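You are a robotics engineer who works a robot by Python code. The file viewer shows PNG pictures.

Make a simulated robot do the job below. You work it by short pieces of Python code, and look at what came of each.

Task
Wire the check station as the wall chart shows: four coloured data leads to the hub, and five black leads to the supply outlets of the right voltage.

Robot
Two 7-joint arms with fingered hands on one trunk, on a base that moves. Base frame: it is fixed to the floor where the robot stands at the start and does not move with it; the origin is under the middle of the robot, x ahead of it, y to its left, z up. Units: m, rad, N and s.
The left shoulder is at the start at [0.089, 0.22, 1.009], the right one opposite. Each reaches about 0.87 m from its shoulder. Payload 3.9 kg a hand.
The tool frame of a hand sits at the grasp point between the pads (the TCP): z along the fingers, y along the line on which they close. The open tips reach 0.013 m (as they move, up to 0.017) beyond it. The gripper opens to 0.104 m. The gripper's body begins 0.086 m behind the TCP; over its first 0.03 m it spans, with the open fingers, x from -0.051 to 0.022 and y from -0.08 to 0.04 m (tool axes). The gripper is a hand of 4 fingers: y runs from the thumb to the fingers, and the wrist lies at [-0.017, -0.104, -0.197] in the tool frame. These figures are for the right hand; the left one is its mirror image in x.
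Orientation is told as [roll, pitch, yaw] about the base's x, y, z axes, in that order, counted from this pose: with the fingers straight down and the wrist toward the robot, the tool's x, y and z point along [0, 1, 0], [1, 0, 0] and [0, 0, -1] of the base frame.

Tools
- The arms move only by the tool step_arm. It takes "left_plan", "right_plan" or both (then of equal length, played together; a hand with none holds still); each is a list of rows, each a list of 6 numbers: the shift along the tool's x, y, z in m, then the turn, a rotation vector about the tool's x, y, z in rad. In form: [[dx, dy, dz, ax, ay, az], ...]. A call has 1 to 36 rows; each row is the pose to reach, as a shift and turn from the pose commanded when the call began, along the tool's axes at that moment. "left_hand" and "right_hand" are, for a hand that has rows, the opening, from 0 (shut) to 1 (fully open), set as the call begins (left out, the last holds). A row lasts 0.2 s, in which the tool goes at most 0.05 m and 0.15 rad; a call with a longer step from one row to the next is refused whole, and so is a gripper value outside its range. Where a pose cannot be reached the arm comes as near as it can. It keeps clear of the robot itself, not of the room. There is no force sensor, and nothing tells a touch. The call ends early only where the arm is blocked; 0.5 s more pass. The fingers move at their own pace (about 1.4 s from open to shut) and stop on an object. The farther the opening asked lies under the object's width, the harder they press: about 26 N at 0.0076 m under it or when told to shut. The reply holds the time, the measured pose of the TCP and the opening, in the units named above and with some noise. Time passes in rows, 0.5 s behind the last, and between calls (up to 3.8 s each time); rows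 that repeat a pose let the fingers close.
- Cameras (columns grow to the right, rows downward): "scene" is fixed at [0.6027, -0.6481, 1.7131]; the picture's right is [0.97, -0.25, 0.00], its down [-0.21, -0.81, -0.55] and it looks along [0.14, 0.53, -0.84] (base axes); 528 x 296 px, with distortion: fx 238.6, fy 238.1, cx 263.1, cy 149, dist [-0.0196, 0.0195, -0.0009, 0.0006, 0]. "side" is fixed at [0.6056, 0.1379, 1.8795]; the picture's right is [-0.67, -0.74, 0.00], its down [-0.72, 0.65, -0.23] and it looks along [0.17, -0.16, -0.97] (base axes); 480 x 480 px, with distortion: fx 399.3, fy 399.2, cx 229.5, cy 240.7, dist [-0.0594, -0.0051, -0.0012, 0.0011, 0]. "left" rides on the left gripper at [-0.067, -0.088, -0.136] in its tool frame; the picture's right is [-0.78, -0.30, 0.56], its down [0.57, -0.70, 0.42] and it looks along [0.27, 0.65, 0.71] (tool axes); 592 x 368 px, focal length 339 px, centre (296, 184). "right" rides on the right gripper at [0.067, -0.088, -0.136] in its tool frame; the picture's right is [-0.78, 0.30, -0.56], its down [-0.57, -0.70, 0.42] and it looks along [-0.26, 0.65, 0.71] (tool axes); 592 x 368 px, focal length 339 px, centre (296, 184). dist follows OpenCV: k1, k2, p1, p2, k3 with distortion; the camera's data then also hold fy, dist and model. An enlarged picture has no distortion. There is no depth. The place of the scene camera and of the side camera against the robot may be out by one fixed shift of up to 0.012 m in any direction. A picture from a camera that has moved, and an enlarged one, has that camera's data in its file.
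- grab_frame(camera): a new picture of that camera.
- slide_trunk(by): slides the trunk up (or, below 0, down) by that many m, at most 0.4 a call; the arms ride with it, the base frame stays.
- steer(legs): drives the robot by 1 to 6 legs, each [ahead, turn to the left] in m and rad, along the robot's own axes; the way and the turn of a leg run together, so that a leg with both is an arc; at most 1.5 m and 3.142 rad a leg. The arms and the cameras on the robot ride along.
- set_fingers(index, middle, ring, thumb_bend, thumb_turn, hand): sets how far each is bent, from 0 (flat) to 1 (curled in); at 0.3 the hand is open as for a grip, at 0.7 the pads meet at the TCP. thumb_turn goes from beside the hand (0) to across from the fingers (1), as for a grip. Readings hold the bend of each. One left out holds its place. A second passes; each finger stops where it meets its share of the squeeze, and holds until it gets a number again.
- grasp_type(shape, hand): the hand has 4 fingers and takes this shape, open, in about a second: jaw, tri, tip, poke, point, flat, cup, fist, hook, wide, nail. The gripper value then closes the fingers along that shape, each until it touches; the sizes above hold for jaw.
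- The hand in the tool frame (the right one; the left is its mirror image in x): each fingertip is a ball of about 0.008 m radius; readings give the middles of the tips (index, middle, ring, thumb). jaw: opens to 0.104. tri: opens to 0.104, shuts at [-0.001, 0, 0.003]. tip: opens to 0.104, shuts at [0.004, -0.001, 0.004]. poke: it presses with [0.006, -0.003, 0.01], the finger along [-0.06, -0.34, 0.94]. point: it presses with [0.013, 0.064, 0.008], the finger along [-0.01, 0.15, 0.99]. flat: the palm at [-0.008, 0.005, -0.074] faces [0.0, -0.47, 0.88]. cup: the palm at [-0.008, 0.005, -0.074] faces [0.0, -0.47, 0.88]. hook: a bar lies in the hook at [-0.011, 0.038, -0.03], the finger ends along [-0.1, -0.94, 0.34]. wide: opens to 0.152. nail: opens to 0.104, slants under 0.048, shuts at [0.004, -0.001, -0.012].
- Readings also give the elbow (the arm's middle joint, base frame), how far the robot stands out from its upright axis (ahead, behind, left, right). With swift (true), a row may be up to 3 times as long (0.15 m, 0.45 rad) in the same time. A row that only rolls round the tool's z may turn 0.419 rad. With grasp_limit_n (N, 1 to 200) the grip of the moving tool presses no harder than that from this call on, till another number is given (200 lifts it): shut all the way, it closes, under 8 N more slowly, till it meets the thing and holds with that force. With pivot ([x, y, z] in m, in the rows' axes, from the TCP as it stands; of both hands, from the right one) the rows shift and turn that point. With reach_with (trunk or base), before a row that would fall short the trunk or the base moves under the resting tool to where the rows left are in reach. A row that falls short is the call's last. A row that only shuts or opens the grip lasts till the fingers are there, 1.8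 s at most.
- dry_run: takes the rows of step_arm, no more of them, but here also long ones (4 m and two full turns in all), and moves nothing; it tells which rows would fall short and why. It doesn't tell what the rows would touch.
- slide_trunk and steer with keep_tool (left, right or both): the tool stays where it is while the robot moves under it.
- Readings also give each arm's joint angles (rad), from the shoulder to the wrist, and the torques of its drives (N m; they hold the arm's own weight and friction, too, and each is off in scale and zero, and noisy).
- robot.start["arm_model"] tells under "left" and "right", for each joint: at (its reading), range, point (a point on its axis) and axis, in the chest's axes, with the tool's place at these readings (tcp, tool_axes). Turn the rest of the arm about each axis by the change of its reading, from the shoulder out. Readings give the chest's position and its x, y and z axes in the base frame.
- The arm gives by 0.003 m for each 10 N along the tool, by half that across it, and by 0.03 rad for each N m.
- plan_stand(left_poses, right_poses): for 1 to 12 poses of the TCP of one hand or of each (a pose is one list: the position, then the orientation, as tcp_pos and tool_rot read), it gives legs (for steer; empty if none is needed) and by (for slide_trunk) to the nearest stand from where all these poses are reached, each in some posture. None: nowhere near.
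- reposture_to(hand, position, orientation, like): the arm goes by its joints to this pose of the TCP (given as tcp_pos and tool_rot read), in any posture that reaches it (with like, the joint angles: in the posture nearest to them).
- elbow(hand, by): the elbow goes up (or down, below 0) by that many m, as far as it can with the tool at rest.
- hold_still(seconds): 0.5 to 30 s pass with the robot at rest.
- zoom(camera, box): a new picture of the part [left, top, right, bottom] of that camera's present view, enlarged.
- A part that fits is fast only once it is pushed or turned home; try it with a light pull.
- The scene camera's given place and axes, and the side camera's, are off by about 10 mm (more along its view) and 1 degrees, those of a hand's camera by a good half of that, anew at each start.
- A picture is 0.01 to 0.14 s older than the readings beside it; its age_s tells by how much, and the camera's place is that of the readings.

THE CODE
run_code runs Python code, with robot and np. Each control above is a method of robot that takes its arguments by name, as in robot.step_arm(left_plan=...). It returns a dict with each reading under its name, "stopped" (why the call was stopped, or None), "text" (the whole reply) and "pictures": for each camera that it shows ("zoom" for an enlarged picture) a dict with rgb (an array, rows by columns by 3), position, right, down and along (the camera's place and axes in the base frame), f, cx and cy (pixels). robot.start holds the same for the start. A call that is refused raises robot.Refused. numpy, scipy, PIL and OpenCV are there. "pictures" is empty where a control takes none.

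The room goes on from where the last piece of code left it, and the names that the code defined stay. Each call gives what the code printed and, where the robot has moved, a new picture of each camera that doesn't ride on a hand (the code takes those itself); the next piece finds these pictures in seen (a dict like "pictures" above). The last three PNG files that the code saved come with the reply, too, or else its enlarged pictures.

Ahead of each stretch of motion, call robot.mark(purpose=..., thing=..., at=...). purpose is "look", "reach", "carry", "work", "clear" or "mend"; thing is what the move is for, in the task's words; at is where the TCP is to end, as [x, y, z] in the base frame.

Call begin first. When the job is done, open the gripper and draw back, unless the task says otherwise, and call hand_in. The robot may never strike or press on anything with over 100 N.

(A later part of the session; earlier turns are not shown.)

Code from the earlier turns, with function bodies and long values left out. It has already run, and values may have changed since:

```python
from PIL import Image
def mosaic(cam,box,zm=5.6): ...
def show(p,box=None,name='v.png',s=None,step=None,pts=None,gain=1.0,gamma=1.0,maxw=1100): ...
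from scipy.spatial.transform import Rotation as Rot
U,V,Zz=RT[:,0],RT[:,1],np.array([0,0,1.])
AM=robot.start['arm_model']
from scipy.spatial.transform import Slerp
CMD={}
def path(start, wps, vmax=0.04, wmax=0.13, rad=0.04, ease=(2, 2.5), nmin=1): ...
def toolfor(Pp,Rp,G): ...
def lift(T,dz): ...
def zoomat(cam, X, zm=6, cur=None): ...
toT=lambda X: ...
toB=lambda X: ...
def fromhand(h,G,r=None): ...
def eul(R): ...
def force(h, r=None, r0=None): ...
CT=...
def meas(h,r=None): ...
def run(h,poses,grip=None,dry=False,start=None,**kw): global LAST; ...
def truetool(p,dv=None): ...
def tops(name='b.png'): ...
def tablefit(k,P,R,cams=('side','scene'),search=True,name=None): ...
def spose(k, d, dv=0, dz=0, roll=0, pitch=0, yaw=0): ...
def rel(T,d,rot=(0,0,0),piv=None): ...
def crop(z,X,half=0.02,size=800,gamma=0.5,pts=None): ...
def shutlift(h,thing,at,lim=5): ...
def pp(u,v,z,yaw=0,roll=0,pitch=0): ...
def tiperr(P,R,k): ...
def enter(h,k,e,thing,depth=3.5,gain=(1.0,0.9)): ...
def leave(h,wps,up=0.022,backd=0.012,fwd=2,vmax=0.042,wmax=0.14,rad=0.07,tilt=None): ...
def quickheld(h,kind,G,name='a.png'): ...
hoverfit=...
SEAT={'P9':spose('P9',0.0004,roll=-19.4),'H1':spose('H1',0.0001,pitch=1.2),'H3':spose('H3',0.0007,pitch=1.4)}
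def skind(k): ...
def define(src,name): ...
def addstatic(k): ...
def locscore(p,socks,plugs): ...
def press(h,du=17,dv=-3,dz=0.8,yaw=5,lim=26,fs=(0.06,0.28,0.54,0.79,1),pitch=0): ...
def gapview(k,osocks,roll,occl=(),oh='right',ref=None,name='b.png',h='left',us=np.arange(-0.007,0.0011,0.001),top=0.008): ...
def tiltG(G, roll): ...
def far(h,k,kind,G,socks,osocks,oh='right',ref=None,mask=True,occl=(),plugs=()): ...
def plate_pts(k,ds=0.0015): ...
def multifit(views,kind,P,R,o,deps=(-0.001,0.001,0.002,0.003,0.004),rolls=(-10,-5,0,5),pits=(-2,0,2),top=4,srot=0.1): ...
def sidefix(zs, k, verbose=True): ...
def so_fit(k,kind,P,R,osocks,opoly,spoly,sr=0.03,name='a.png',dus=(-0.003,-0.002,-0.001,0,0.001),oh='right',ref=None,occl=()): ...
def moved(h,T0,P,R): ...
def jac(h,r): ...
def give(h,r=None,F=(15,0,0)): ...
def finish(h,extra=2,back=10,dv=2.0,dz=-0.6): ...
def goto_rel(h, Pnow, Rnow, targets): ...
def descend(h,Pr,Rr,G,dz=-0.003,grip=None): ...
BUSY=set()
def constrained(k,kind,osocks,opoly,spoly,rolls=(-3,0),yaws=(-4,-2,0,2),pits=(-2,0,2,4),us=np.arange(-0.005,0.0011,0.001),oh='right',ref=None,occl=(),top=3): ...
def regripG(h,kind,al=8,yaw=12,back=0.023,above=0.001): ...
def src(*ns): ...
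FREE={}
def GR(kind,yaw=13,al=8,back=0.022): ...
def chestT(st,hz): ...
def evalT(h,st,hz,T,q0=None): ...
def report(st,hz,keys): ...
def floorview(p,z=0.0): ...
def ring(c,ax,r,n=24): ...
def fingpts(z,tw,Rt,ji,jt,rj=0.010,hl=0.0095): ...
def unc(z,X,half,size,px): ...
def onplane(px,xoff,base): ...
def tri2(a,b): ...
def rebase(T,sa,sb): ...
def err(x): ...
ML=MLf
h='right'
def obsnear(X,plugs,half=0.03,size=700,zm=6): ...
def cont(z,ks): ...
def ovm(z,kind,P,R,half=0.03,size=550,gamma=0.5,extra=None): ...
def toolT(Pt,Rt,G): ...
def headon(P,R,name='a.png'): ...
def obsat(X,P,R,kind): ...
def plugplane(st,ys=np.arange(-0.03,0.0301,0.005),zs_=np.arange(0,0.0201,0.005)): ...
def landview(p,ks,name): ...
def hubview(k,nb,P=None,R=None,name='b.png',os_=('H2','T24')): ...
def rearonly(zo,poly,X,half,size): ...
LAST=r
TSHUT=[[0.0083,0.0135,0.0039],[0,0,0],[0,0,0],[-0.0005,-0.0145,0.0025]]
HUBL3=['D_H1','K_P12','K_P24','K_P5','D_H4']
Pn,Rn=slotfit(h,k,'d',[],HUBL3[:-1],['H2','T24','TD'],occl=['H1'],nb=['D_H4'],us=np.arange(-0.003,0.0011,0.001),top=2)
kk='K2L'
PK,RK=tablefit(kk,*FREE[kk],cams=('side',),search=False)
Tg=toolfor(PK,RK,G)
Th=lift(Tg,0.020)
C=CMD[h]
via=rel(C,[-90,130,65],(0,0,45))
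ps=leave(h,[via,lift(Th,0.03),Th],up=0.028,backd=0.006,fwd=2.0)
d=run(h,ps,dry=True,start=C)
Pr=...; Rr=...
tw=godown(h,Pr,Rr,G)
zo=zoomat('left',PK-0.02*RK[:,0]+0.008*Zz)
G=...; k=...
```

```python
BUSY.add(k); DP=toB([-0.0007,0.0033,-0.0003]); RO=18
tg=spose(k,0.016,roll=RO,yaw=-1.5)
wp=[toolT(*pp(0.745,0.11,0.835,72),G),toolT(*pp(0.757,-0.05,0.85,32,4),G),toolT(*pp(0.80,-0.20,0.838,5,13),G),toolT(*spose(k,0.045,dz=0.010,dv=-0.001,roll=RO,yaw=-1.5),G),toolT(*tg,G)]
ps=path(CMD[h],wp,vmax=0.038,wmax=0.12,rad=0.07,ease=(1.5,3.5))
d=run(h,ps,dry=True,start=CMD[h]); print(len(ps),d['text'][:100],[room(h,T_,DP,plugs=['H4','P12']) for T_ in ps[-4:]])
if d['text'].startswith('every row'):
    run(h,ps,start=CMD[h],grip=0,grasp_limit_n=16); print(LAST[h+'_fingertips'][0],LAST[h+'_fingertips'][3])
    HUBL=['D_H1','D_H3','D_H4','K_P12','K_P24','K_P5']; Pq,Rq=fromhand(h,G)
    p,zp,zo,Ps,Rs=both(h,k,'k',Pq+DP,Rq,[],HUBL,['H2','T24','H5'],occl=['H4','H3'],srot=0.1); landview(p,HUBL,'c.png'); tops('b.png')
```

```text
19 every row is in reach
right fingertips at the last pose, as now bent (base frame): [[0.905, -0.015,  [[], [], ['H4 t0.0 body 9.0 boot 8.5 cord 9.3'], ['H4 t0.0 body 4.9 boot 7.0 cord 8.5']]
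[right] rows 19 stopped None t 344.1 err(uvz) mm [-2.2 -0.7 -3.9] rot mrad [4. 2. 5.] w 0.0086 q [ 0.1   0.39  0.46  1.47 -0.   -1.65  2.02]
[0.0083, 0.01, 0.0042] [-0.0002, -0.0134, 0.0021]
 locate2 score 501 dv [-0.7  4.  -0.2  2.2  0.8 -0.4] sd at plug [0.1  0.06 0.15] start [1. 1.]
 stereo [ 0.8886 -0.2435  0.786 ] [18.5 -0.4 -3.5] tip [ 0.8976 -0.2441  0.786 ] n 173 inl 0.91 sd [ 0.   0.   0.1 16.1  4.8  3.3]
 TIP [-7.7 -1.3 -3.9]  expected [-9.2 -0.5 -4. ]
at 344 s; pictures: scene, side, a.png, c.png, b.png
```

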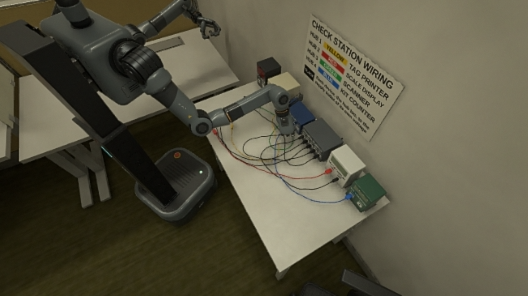

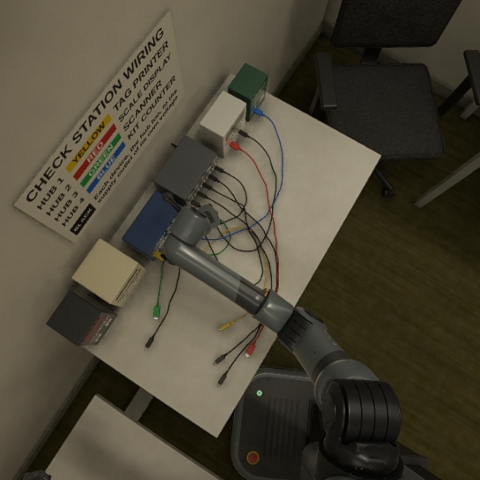

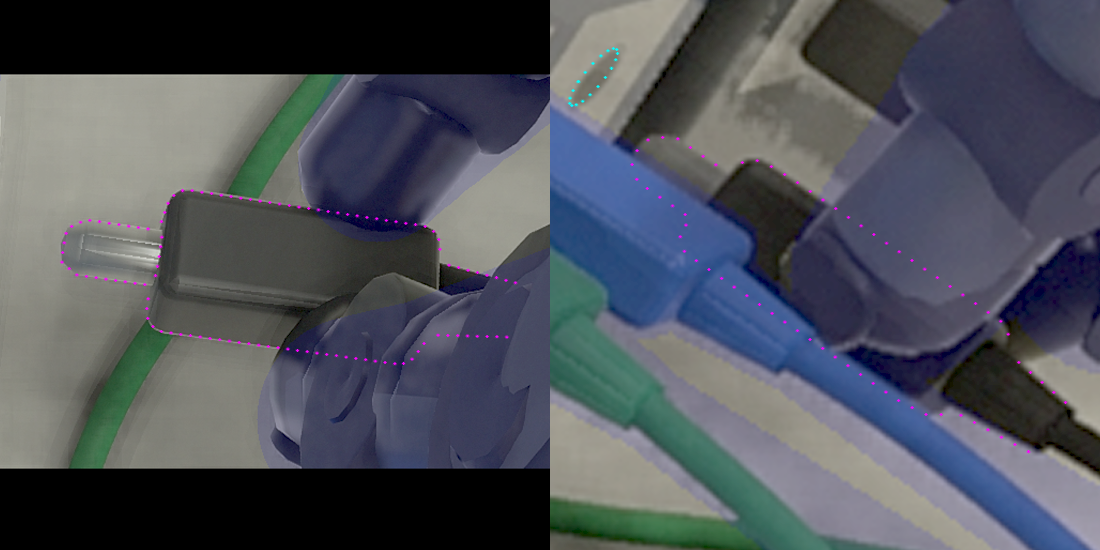

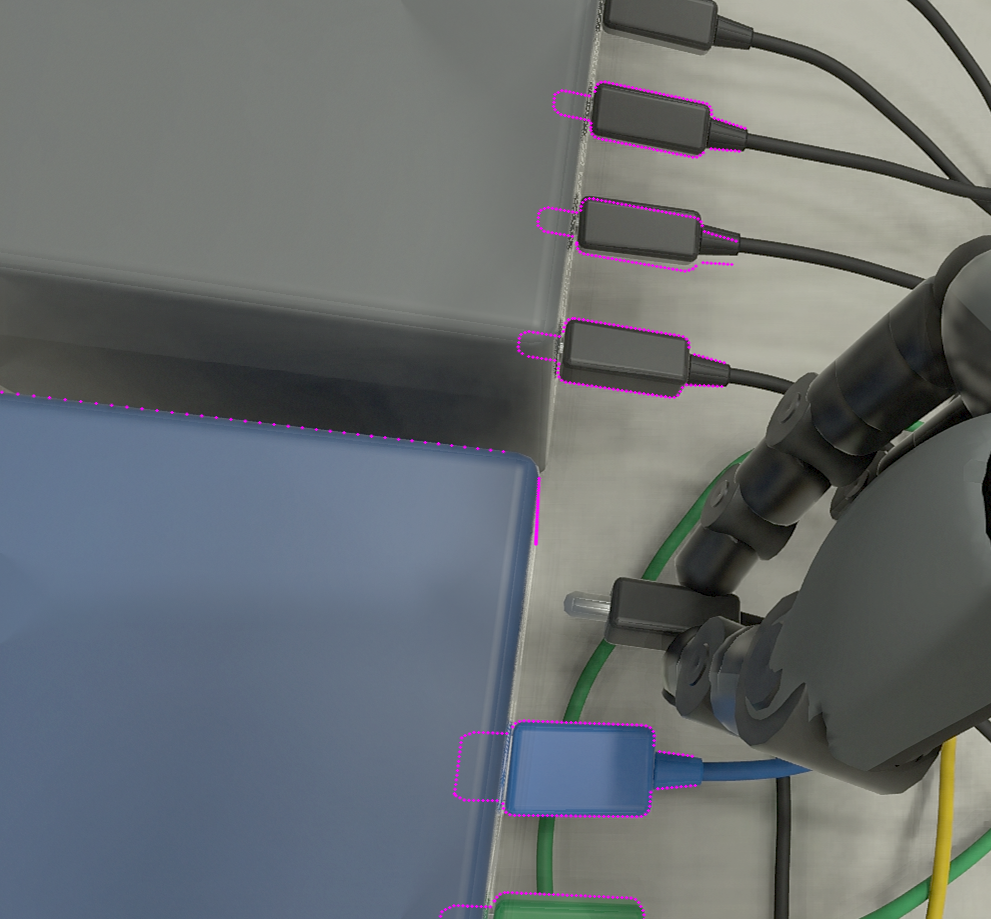

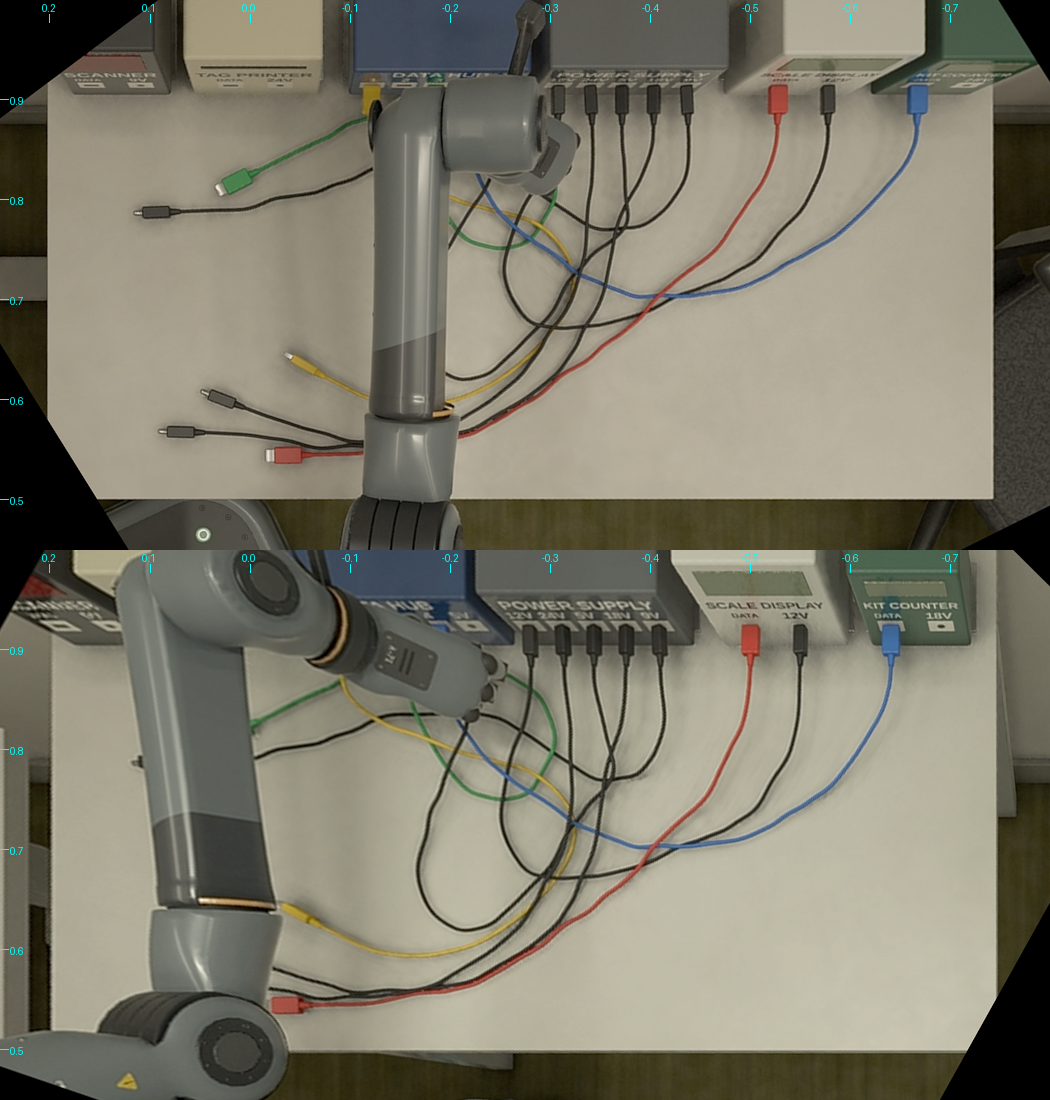

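```python
T0=meas(h); C0=CMD[h]; piv=Ps+0.009*Rs[:,0]+(C0[0]-truetool(p)[0])
r=run(h,[rel(C0,[3.6*f,1.0*g,2.7*g],(0,0,1.2*g),piv) for f,g in((0.3,0.5),(0.75,0.9),(1,1))],start=C0)
Pe,Re=moved(h,T0,Ps,Rs)
p,zp,zo,Ps,Rs=both(h,k,'k',Pe,Re,[],HUBL,['H2','T24','H5'],occl=['H4','H3'],srot=0.05)
```

```text
[right] rows 3 stopped None t 345.3 err(uvz) mm [-1.5  0.8 -4.5] rot mrad [5. 3. 6.] w 0.0088 q [ 0.1   0.4   0.46  1.46  0.   -1.65  2.  ]
 locate2 score 549 dv [-0.4  4.3  0.3  3.9  3.3 -0.3] sd at plug [0.07 0.06 0.15] start [0. 1.]
 stereo [ 0.892  -0.2416  0.7878] [18.7 -0.2 -2.8] tip [ 0.901  -0.242   0.7879] n 164 inl 0.94 sd [ 0.   0.   0.1 16.7  4.6  4.1]
 TIP [-4.3  0.8 -2.1]  expected [-3.4  1.3 -1.7]
at 345 s; pictures: scene, side, a.png
```

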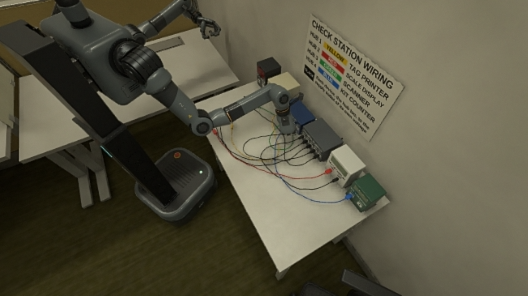

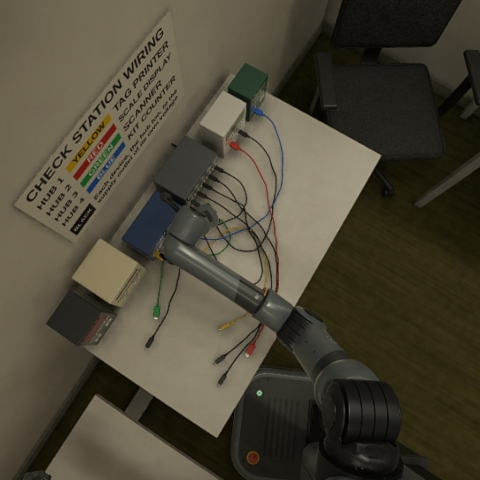

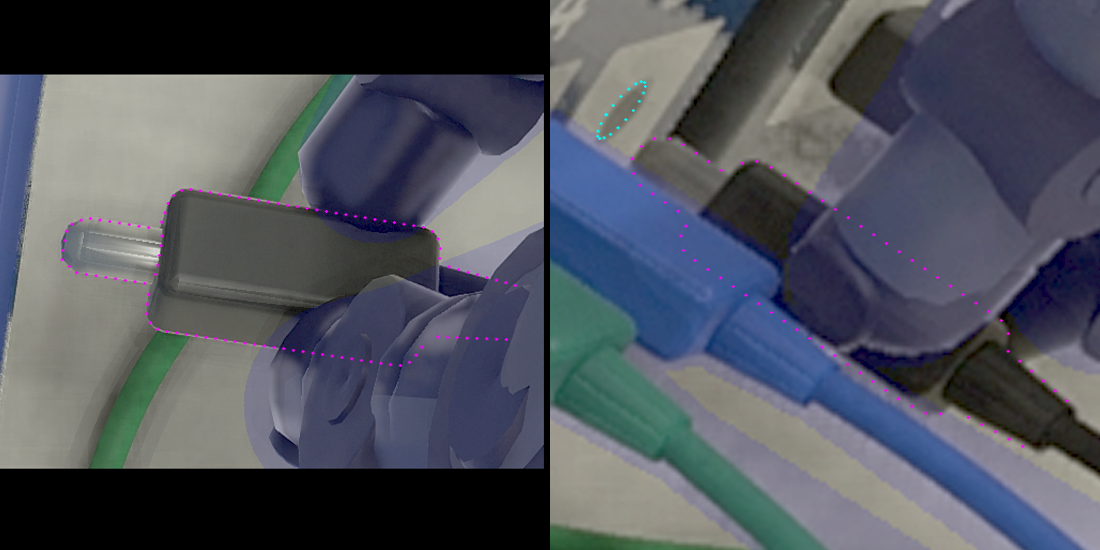

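```python
r0=LAST; e=tiperr(Ps,Rs,k)
r=enter(h,k,e,'black lead of the hub into the hub 5V socket',depth=4.2,gain=(0.9,1.0)); print(' F',force(h,r,r0))
Pn,Rn=slotfit(h,k,'k',[],['D_H1','D_H3','K_P12','K_P5','D_H4'],['H2','T24'],occl=['H4','H3'],nb=['D_H4'],rolls=(18,),us=np.arange(-0.009,-0.003,0.001))
```

```text
[right] rows 4 stopped None t 346.6 err(uvz) mm [-1.9 -0.3 -3.8] rot mrad [5. 4. 3.] w 0.0087 q [ 0.13  0.42  0.46  1.43  0.   -1.65  2.  ]
 F [ 4.6 -0.  -1. ]
 locate2 score 484 dv [ 0.5  3.4 -0.1  3.7  3.  -2. ] sd at plug [0.07 0.06 0.15] start [0. 0.]
  cand [-7.4 -0.   0.3] [18.6  2.6  1.3] 150 0.93 score 4.38
  cand [-7.4 -0.   0.4] [19.   2.1  1.3] 158 0.92 score 4.33
  cand [-7.4 -0.   0.4] [18.6  2.1  1.4] 160 0.96 score 4.34
 dP [-1.5  2.6 -0.4] tips in plug [[-20.4, -11.2, 3.3], [-21.9, 12.6, 4.5]] ['H t0.0 18.7', 'H4 t0.0 body 4.1 boot 9.6 cord 13.2']
at 347 s; pictures: scene, side, a.png
```

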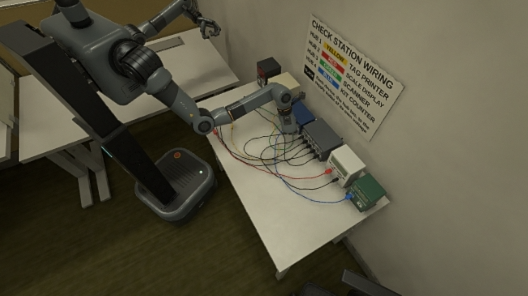

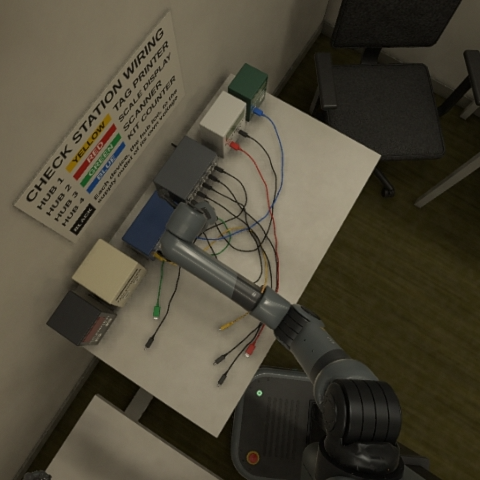

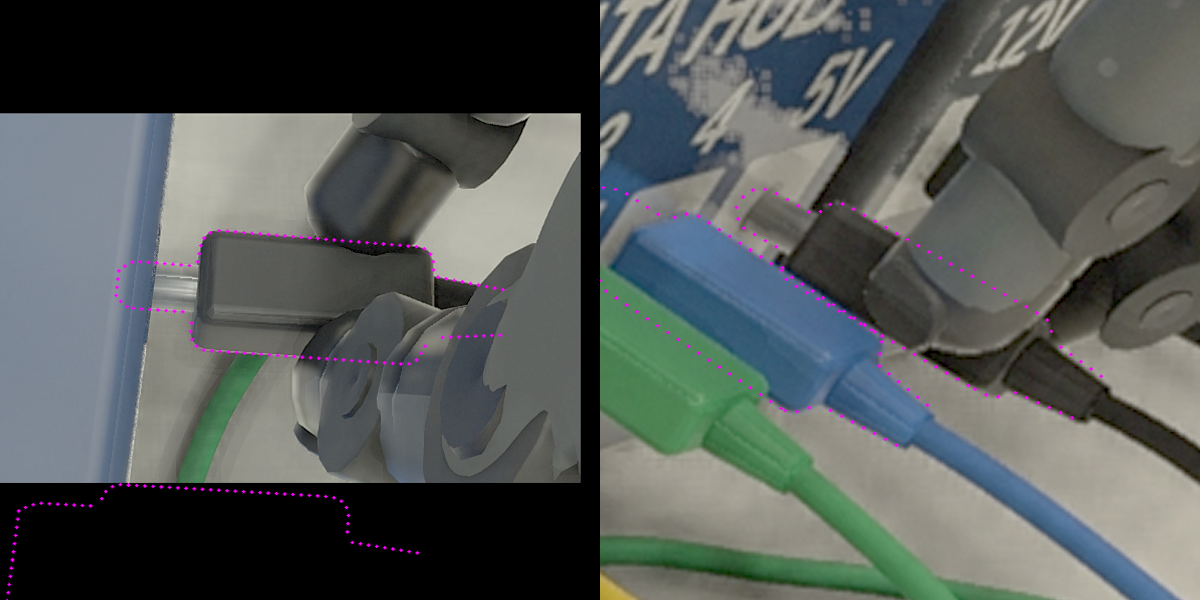

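```python
r=press2(h,du=17,dv0=2,dv=2.3,dz0=-0.5,dz=0,yaw=-7,fs=(0.06,0.25,0.46,0.66,0.85,1))
Pn,Rn=slotfit(h,k,'k',[],['D_H1','D_H3','K_P12','K_P5'],['H2','T24'],occl=['H4','H3'],nb=['D_H4'],rolls=(18,))
```

```text
[right] rows 6 stopped None t 348.1 err(uvz) mm [-9.7 -3.2 -3.7] rot mrad [-3. 14. -2.] w 0.0071 q [ 0.21  0.42  0.45  1.34 -0.04 -1.67  2.12]
 F [16.1  7.9  1.9] tips [[ 0.887  -0.2562  0.7908]
 [ 0.8844 -0.2351  0.7983]] [0.0083, 0.01, 0.0042] [-0.0035, -0.009, 0.0011]
 locate2 score 355 dv [-0.5  3.3 -1.   2.   0.7 -0.7] sd at plug [0.07 0.07 0.15] start [1. 0.]
  cand [-0.1  0.2  0.1] [18.2  1.9  0.2] 71 0.96 score 2.50
  cand [-0.1  0.1  0.1] [17.7  2.2 -0.6] 63 1.0 score 2.44
  cand [ 0.7 -1.2 -0.2] [18.4 -0.8  6.8] 58 0.91 score 1.98
 dP [0.5 3.1 0.1] tips in plug [[-17.7, -9.9, 3.6], [-20.4, 12.5, 4.0]] ['H t0.0 9.8', 'P i0.8 22.2', 'H4 t0.0 body 3.1 boot 10.6 cord 17.5']
at 348 s; pictures: scene, side, a.png
```

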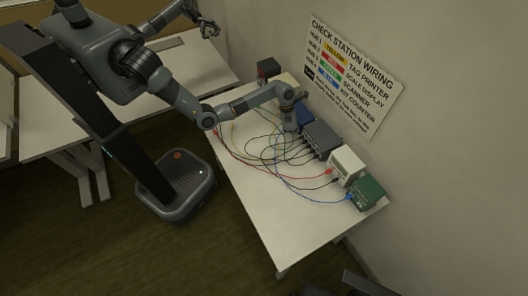

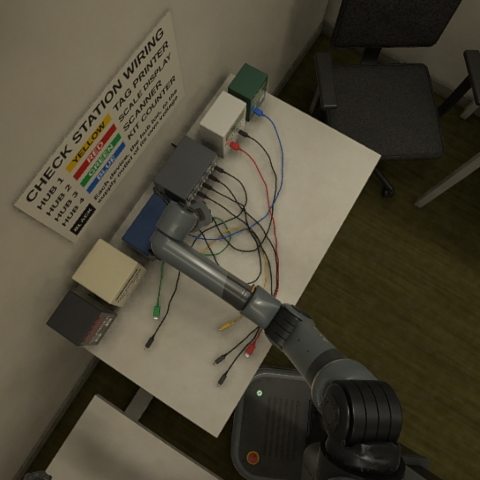

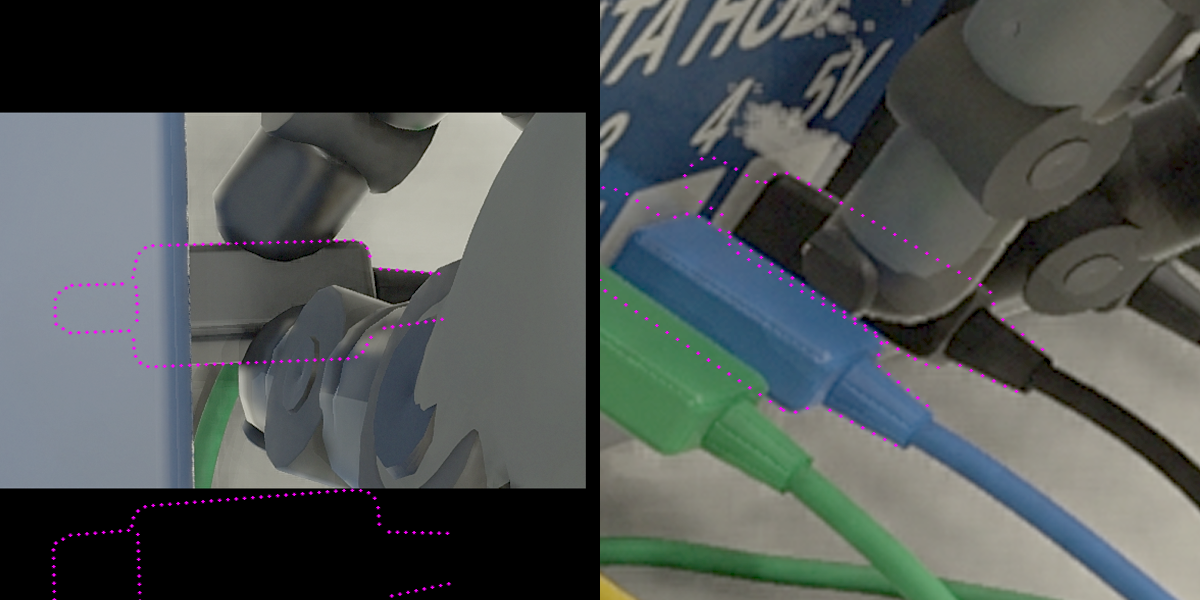

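```python
r=pull2(h,back=11.5,dv=-3.2,dz=-0.5,yaw=4)
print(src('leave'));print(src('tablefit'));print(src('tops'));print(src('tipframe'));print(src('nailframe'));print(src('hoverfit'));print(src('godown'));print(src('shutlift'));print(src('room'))
```

```text
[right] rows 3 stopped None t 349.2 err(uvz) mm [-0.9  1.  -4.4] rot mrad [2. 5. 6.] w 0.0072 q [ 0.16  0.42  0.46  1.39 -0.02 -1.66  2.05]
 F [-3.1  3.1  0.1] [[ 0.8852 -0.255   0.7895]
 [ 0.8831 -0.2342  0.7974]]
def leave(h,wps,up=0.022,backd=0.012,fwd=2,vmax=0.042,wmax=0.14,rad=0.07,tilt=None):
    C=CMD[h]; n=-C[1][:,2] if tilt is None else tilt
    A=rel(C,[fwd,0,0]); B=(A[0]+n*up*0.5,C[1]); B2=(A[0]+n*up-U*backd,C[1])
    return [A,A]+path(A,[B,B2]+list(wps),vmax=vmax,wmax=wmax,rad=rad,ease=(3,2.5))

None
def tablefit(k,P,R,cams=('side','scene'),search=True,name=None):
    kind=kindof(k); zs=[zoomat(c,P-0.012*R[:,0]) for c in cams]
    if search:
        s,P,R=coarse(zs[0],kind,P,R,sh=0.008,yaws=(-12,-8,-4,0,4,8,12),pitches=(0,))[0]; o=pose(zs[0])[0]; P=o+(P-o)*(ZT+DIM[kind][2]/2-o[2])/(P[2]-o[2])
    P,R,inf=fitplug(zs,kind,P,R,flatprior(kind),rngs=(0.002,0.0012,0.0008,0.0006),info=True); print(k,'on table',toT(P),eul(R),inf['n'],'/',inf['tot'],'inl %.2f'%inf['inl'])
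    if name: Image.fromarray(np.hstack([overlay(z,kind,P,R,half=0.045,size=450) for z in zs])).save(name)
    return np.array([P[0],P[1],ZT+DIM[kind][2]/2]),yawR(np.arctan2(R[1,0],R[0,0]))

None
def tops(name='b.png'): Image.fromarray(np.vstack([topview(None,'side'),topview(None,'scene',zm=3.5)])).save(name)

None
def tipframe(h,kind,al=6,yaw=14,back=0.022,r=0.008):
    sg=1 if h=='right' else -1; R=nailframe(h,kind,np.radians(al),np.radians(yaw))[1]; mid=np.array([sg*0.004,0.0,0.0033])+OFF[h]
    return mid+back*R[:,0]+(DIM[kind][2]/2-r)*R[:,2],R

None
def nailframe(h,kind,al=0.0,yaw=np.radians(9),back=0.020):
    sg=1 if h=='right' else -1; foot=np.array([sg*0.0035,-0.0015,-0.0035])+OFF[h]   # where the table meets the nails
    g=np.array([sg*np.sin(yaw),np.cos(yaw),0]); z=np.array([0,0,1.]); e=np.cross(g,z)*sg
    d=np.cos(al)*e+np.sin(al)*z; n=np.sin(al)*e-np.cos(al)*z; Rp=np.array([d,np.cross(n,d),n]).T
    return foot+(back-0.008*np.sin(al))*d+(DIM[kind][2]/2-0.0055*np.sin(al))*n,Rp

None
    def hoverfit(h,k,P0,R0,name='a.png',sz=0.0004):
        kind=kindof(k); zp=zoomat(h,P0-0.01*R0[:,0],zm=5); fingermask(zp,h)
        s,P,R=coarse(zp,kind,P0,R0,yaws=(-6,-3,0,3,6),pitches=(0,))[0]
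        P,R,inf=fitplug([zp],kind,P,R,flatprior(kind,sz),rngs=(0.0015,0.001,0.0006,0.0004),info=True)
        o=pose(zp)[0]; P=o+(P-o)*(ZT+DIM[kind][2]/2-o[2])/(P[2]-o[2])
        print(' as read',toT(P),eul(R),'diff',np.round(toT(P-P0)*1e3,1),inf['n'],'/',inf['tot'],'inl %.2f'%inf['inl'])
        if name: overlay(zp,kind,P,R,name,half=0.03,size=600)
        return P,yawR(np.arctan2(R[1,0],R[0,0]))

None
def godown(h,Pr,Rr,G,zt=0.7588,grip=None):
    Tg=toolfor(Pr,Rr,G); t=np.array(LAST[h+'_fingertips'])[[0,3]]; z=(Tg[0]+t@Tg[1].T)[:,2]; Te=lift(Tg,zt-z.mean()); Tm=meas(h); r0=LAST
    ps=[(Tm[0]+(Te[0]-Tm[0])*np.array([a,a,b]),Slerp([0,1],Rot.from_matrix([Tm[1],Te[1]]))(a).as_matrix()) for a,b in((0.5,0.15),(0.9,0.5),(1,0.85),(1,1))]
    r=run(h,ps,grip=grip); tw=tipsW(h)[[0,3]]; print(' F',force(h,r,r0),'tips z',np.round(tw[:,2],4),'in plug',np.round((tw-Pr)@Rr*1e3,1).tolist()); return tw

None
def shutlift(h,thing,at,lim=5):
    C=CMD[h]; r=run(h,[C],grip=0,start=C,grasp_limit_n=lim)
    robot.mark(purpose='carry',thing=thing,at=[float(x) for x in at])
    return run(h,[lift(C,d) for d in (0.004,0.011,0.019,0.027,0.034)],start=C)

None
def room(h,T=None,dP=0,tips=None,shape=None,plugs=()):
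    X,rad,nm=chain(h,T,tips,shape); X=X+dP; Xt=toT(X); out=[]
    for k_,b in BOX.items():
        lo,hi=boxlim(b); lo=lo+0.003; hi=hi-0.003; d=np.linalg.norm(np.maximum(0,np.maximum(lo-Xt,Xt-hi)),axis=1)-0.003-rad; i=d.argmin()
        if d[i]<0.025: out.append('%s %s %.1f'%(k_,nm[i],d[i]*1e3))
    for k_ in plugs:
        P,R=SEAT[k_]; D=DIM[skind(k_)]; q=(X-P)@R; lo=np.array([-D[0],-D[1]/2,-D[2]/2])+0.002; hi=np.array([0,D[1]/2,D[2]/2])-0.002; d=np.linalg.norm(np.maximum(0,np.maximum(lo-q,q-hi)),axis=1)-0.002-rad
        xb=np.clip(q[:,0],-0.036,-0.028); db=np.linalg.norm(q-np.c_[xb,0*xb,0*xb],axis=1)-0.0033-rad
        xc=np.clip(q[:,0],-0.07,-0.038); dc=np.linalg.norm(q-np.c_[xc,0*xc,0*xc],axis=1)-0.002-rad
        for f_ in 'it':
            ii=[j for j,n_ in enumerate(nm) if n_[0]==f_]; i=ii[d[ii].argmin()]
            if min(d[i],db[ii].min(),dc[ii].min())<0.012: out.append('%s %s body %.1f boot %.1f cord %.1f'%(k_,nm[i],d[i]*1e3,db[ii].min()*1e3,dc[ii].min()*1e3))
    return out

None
at 349 s; pictures: scene, side
```

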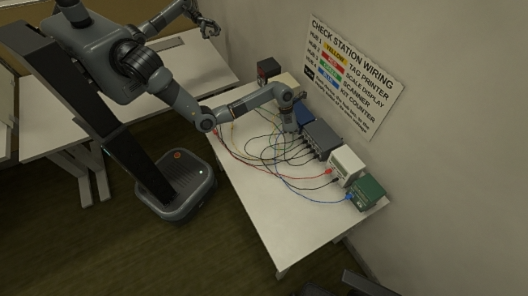

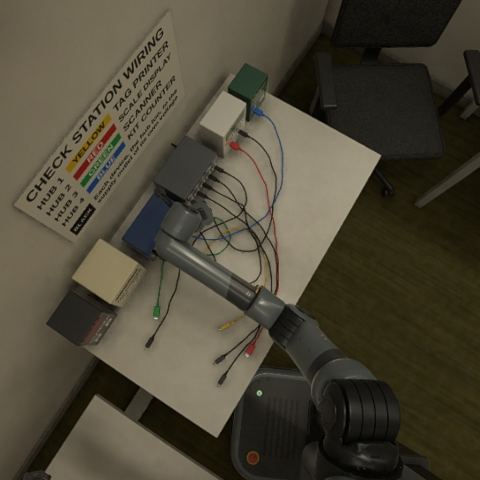

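```python
print({k_:(np.round(toT(v[0]),4).tolist(),eul(v[1]).tolist()) for k_,v in FREE.items()})
tops('b.png')
PK,RK=tablefit('GL',*FREE['GL'],name='a.png')
z=mosaic('left',[0,0,592,368],zm=2.5); Image.fromarray(z['rgb']).save('c.png')
```

```text
{'GL': ([0.8119, 0.0263, 0.7546], [0.0, 0.0, 116.5]), 'K1L': ([0.7871, 0.1079, 0.7556], [0.0, 0.0, 91.9]), 'K2L': ([0.7413, 0.1478, 0.7556], [0.0, 0.0, 91.3]), 'BL': ([0.6455, -0.0868, 0.7546], [0.0, 0.0, 92.5]), 'K3L': ([0.625, -0.026, 0.7556], [0.0, 0.0, 94.6]), 'K4L': ([0.606, 0.0414, 0.7556], [0.0, 0.0, 69.0]), 'K5L': ([0.5686, 0.0835, 0.7556], [0.0, 0.0, 88.9]), 'RL': ([0.5448, -0.0243, 0.7546], [0.0, 0.0, 91.0]), 'YL': ([0.73, -0.015, 0.755], [0.0, 0.0, 72.0])}
GL on table [0.8126 0.025  0.7547] [  0.    0.1 117. ] 98 / 177 inl 0.96
at 349 s; pictures: b.png, a.png, c.png
```

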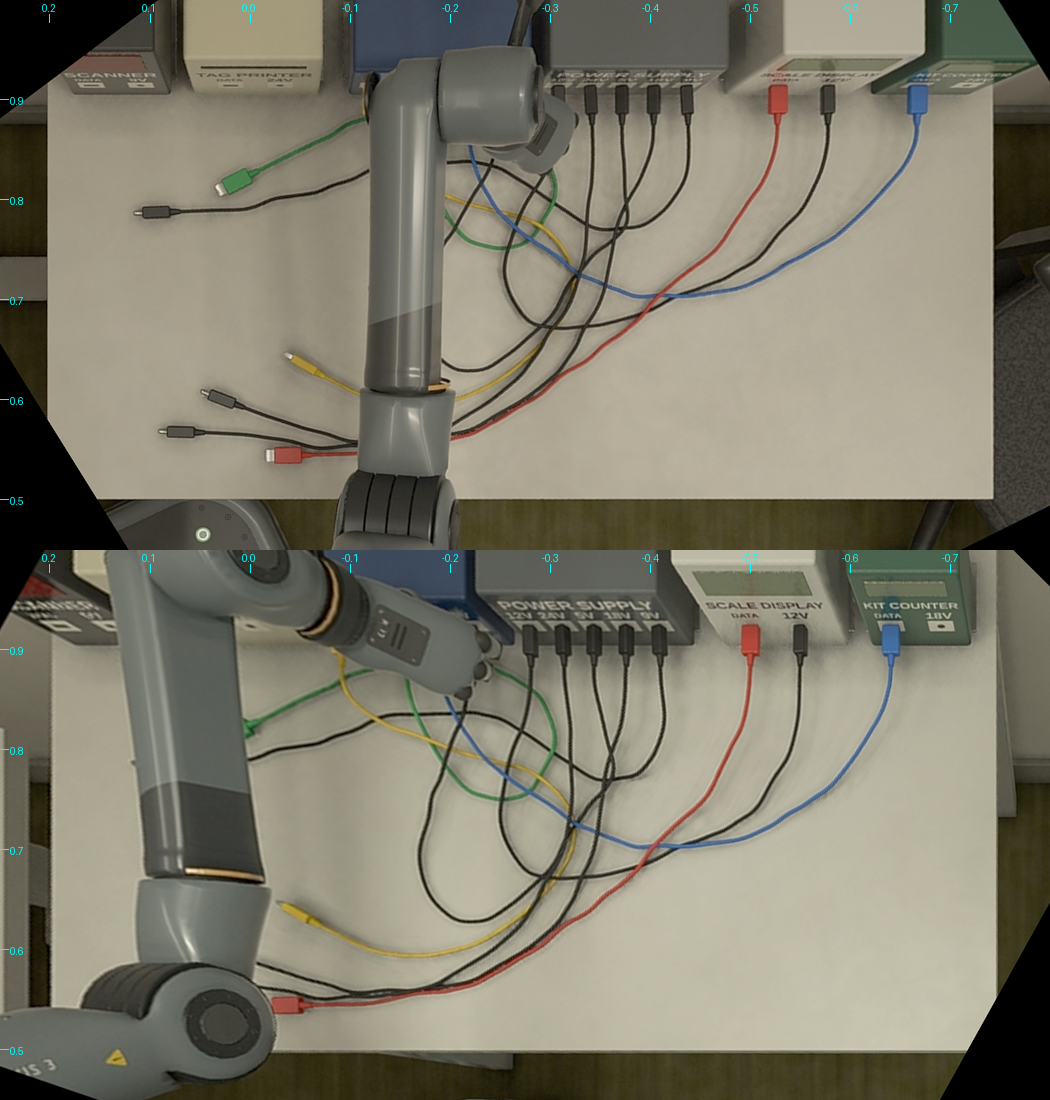

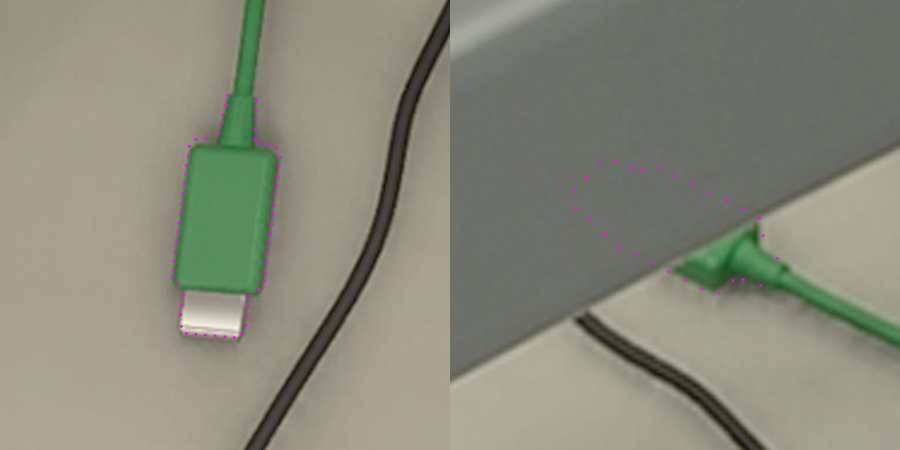

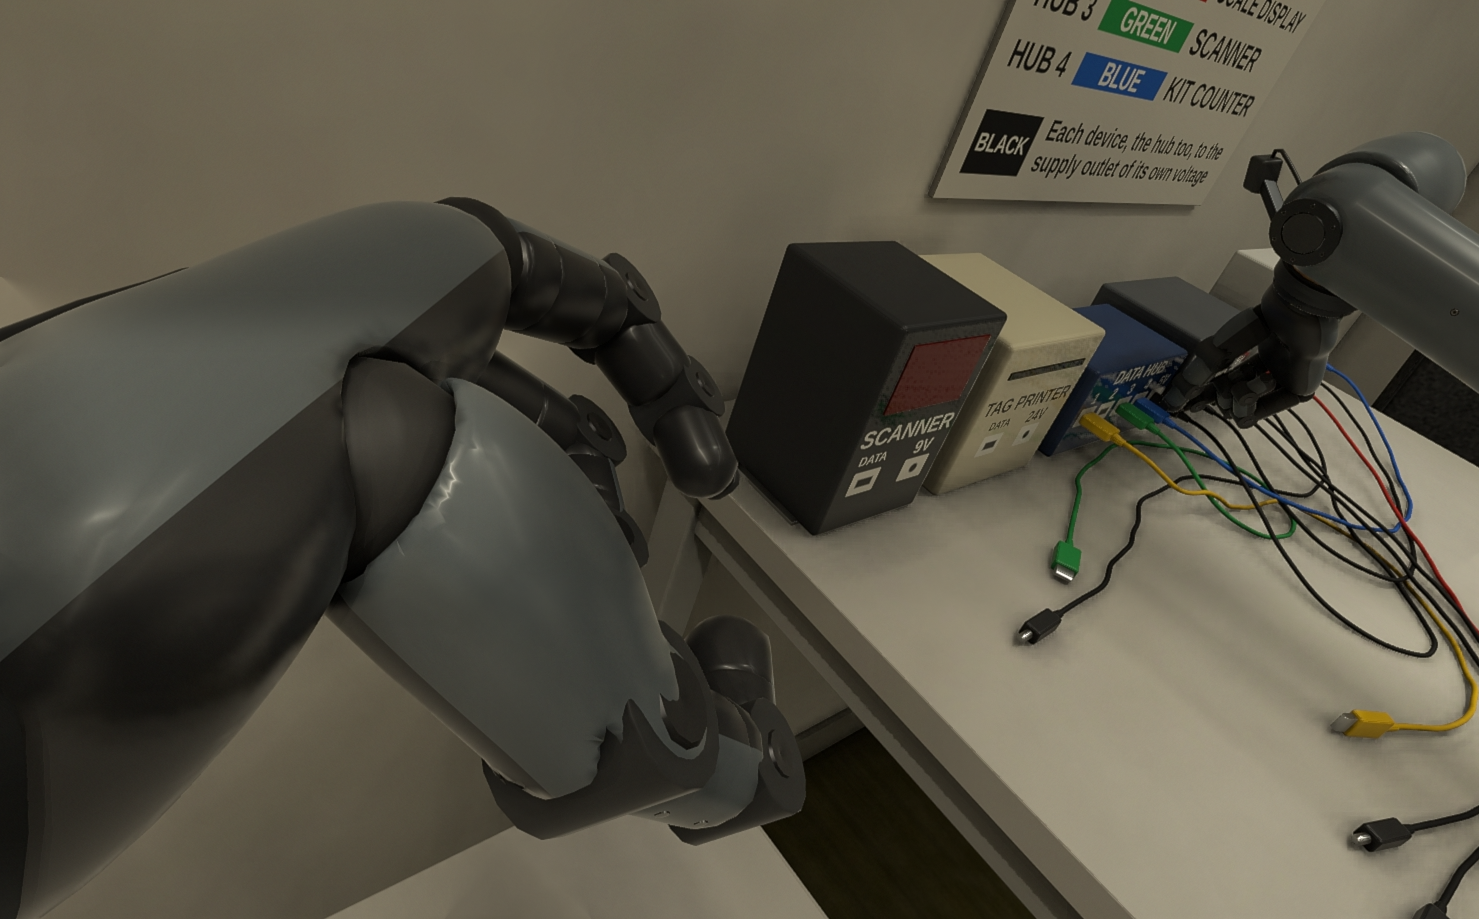

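```python
ST=(0.217,0.126,25); print(LAST['chest position'] if 'chest position' in LAST else [k_ for k_ in LAST if 'chest' in k_])
q0=np.array(LAST['right_joint angles'])
print(AM['right']['range'])
for al in (14,20,24,28):
    G=tipframe(h,'d',al=al,yaw=18,back=0.023,r=0.0088)
    print('al',al)
    for nm,T in (('pick',toolfor(PK,RK,G)),('SD off',toolT(*spose('SD',0.015,yaw=-1.5),G)),('SD in',toolT(*spose('SD',-0.008,yaw=-8),G)),('S9 off',toolT(*spose('S9',0.015,yaw=-1.5),G)),('TD off',toolT(*spose('TD',0.015,yaw=-1.5),G)),('T24 off',toolT(*spose('T24',0.015,yaw=-1.5),G))):
        q,e,m,el=evalT('right',ST,1.22,T,q0); print('  %-7s e %.4f m %.2f j%d'%(nm,e,m.min(),m.argmin()+1),np.round(q,2),np.round(el,2),room(h,T,DP,tips=TSHUT,shape='tip'), np.round(toT(T[0]+T[1]@CT[h][0]),3))
```

```text
[0.176, 0.1802, 1.2195]
[[-1.15192, 2.96706], [-0.40143, 2.56563], [-2.56563, 2.56563], [0.03491, 2.51327], [-2.86234, 2.86234], [-2.00713, 2.00713], [-3.00197, 3.00197]]
al 14
  pick    e 0.0000 m 0.68 j4 [-0.18  0.79 -0.22  1.83  0.54 -0.85  0.72] [ 0.44 -0.24  1.01] [] [0.741 0.021 0.916]
  SD off  e 0.0000 m 0.12 j6 [ 0.67 -0.11  0.03  0.88 -0.54 -1.89  2.59] [0.53 0.09 1.01] [] [0.921 0.215 0.952]
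  SD in   e 0.0000 m 0.16 j6 [ 0.86 -0.06  0.05  0.6  -0.41 -1.84  2.74] [0.57 0.1  1.05] ['S t0.4 1.9'] [0.951 0.212 0.952]
  S9 off  e 0.0000 m 0.12 j6 [ 0.57 -0.1   0.1   1.03 -0.62 -1.88  2.47] [0.52 0.07 0.99] [] [0.921 0.167 0.952]
  TD off  e 0.0000 m 0.17 j6 [ 0.44 -0.06  0.2   1.22 -0.68 -1.84  2.29] [0.5  0.04 0.97] [] [0.921 0.08  0.952]
  T24 off e 0.0000 m 0.20 j6 [ 0.38 -0.03  0.27  1.29 -0.69 -1.8   2.19] [0.5  0.02 0.96] [] [0.921 0.032 0.952]
al 20
  pick    e 0.0000 m 0.71 j4 [-0.18  0.79 -0.17  1.81  0.71 -0.83  0.63] [ 0.44 -0.24  1.01] [] [0.749 0.006 0.921]
  SD off  e 0.0000 m 0.16 j6 [ 0.6  -0.12 -0.03  0.97 -0.58 -1.85  2.64] [0.52 0.08 1.  ] [] [0.904 0.215 0.956]
  SD in   e 0.0000 m 0.19 j6 [ 0.77 -0.09  0.05  0.72 -0.52 -1.82  2.78] [0.55 0.1  1.03] ['S t0.0 2.1'] [0.935 0.214 0.956]
  S9 off  e 0.0000 m 0.17 j6 [ 0.49 -0.1   0.03  1.11 -0.64 -1.84  2.53] [0.5  0.06 0.98] [] [0.904 0.167 0.956]
  TD off  e 0.0000 m 0.22 j6 [ 0.36 -0.05  0.13  1.3  -0.68 -1.79  2.36] [0.48 0.03 0.96] [] [0.904 0.08  0.956]
  T24 off e 0.0000 m 0.26 j6 [ 0.31 -0.02  0.2   1.37 -0.68 -1.75  2.27] [0.48 0.01 0.95] [] [0.904 0.032 0.956]
al 24
  pick    e 0.0000 m 0.73 j4 [-0.18  0.78 -0.14  1.78  0.82 -0.83  0.57] [ 0.44 -0.24  1.01] [] [ 0.754 -0.005  0.923]
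  SD off  e 0.0000 m 0.19 j6 [ 0.55 -0.12 -0.07  1.02 -0.61 -1.82  2.69] [0.51 0.08 0.99] [] [0.893 0.216 0.958]
  SD in   e 0.0000 m 0.19 j7 [ 0.72 -0.11  0.02  0.78 -0.57 -1.8   2.81] [0.54 0.09 1.02] ['S t0.0 2.2'] [0.923 0.216 0.958]
  S9 off  e 0.0000 m 0.20 j6 [ 0.45 -0.1  -0.01  1.16 -0.66 -1.8   2.58] [0.49 0.05 0.97] [] [0.893 0.168 0.958]
  TD off  e 0.0000 m 0.26 j6 [ 0.31 -0.05  0.09  1.34 -0.69 -1.75  2.41] [0.47 0.02 0.95] [] [0.893 0.081 0.958]
  T24 off e 0.0000 m 0.30 j6 [ 0.26 -0.02  0.16  1.41 -0.68 -1.71  2.33] [0.47 0.   0.95] [] [0.893 0.033 0.958]
al 28
  pick    e 0.0000 m 0.76 j4 [-0.17  0.77 -0.1   1.75  0.94 -0.84  0.5 ] [ 0.44 -0.24  1.01] [] [ 0.759 -0.015  0.924]
  SD off  e 0.0000 m 0.22 j6 [ 0.5  -0.12 -0.1   1.06 -0.64 -1.79  2.73] [0.5  0.07 0.98] [] [0.881 0.216 0.96 ]
  SD in   e 0.0000 m 0.15 j7 [ 0.67 -0.12 -0.01  0.82 -0.61 -1.77  2.85] [0.53 0.09 1.01] ['S t0.0 2.2'] [0.912 0.218 0.96 ]
  S9 off  e 0.0000 m 0.24 j6 [ 0.4  -0.09 -0.05  1.2  -0.68 -1.77  2.63] [0.49 0.05 0.97] [] [0.881 0.168 0.96 ]
  TD off  e 0.0000 m 0.30 j6 [ 0.26 -0.04  0.05  1.38 -0.7  -1.71  2.47] [0.46 0.01 0.95] [] [0.881 0.081 0.96 ]
  T24 off e 0.0000 m 0.34 j6 [ 0.21 -0.01  0.12  1.45 -0.68 -1.66  2.39] [ 0.46 -0.01  0.94] [] [0.881 0.033 0.96 ]
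at 349 s; pictures: none, as the robot has not moved
```

```python
kk='GL'; kind='d'
G=tipframe(h,'d',al=21,yaw=18,back=0.023,r=0.0088)
Th=toolfor(PK,RK,G); Th=(Th[0]-DP*0.5+Zz*0.026,Th[1])
C=CMD[h]
Rv=Slerp([0,1],Rot.from_matrix([C[1],Th[1]]))(0.3).as_matrix()
via=(toB([0.83,-0.17,0.855]),Rv)
ps=leave(h,[via,lift(Th,0.035),Th],up=0.03,backd=0.006,fwd=0.5)
print(len(ps)); d=run(h,ps,dry=True,start=C); print(d['text'][:300])
TO=[[0.0085,0.0162,0.0037],[0,0,0],[0,0,0],[0,-0.0168,0.003]]
for T in ps[:12]: print(np.round(toT(T[0]),3),room(h,T,dP=toB([0.0005,0.0031,0.0001]),tips=TO,shape='tip',plugs=['H4','H3','H1']))
```

```text
22
every row is in reach
right fingertips at the last pose, as now bent (base frame): [[0.799, 0.231, 0.783], [0.81, 0.193, 0.834], [0.816, 0.174, 0.835], [0.785, 0.214, 0.784]]
[ 0.882 -0.245  0.8  ] ['H t0.0 5.4', 'P i0.6 21.3', 'H4 t0.0 body 2.5 boot 11.5 cord 19.7']
[ 0.882 -0.245  0.8  ] ['H t0.0 5.4', 'P i0.6 21.3', 'H4 t0.0 body 2.5 boot 11.5 cord 19.7']
[ 0.879 -0.246  0.806] ['H t0.0 7.9', 'P i0.4 22.7', 'H4 t0.0 body 8.8 boot 15.4 cord 22.1']
[ 0.869 -0.251  0.822] ['H t0.0 18.4']
[ 0.86  -0.24   0.831] []
[ 0.852 -0.222  0.837] []
[ 0.845 -0.205  0.843] []
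[ 0.837 -0.187  0.849] []
[ 0.83  -0.17   0.855] []
[ 0.829 -0.154  0.852] []
[ 0.829 -0.139  0.849] []
[ 0.828 -0.123  0.846] []
at 349 s; pictures: scene, side
```

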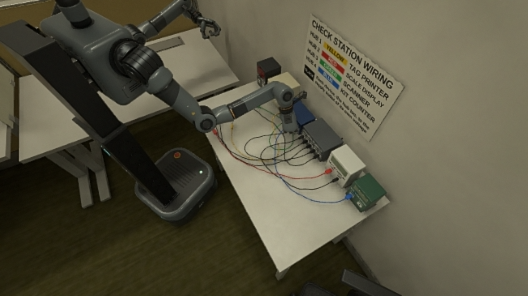

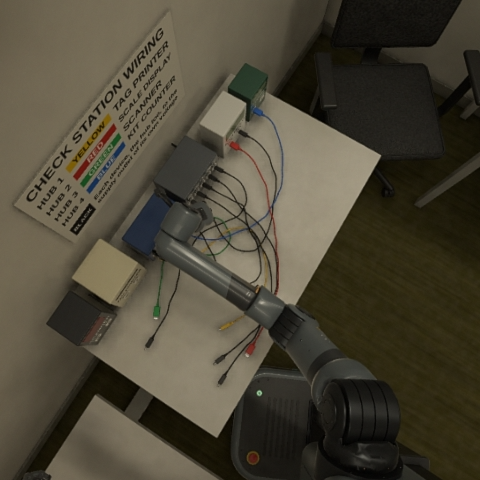

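```python
def letgo(h,thing,grip,up=0.03,backd=0.006,d0=(0.5,0,0),wait=2,tilt=None):
    C=CMD[h]; n=-C[1][:,2] if tilt is None else tilt
    A=rel(C,list(d0)); B=(A[0]+n*up*0.2,C[1]); B1=(A[0]+n*up*0.6-U*backd*0.4,C[1]); B2=(A[0]+n*up-U*backd,C[1])
    robot.mark(purpose='clear',thing=thing,at=[float(x) for x in B2[0]])
    return run(h,[A]*wait+[B,B1,B2],grip=grip,start=C)
def reach(h,thing,wps,grip,**kw):
    robot.mark(purpose='reach',thing=thing,at=[float(x) for x in wps[-1][0]])
    return run(h,path(CMD[h],wps,vmax=0.042,wmax=0.14,rad=0.07),grip=grip,start=CMD[h],**kw)
letgo(h,'black lead of the hub',0.155,up=0.034)
reach(h,'green lead',[via,lift(Th,0.03),Th],0.245)
Pr,Rr=hoverfit(h,kk,PK,RK)
seatcheck(['H5','H4','H3'],['H2','T24'])
```

```text
[right] rows 5 stopped None t 351.3 err(uvz) mm [-2.3  2.6 -3.7] rot mrad [3. 4. 4.] w 0.0138 q [ 0.11  0.42  0.48  1.53  0.   -1.75  2.02]
[right] rows 19 stopped None t 355.7 err(uvz) mm [ 1.8  1.3 -2.1] rot mrad [-1. -2.  9.] w 0.0228 q [-0.18  0.6   0.02  1.86  0.7  -1.02  0.46]
 as read [0.815  0.0257 0.7546] [  0.   -0.2 117.1] diff [2.4 0.7 0. ] 162 / 230 inl 0.91
H5:  cand [0.1 0.1 0. ] [13.6  0.8 -2.4] 128 0.98 score 6.40
H4:  cand [ 0.1  0.1 -0.3] [-2.6 -0.9  0.8] 126 0.99 score 6.66
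H3:  cand [-0.4  0.3  0.2] [-0.1 -0.7 -1.7] 177 0.97 score 8.14
at 356 s; pictures: scene, side, a.png, b.png
```

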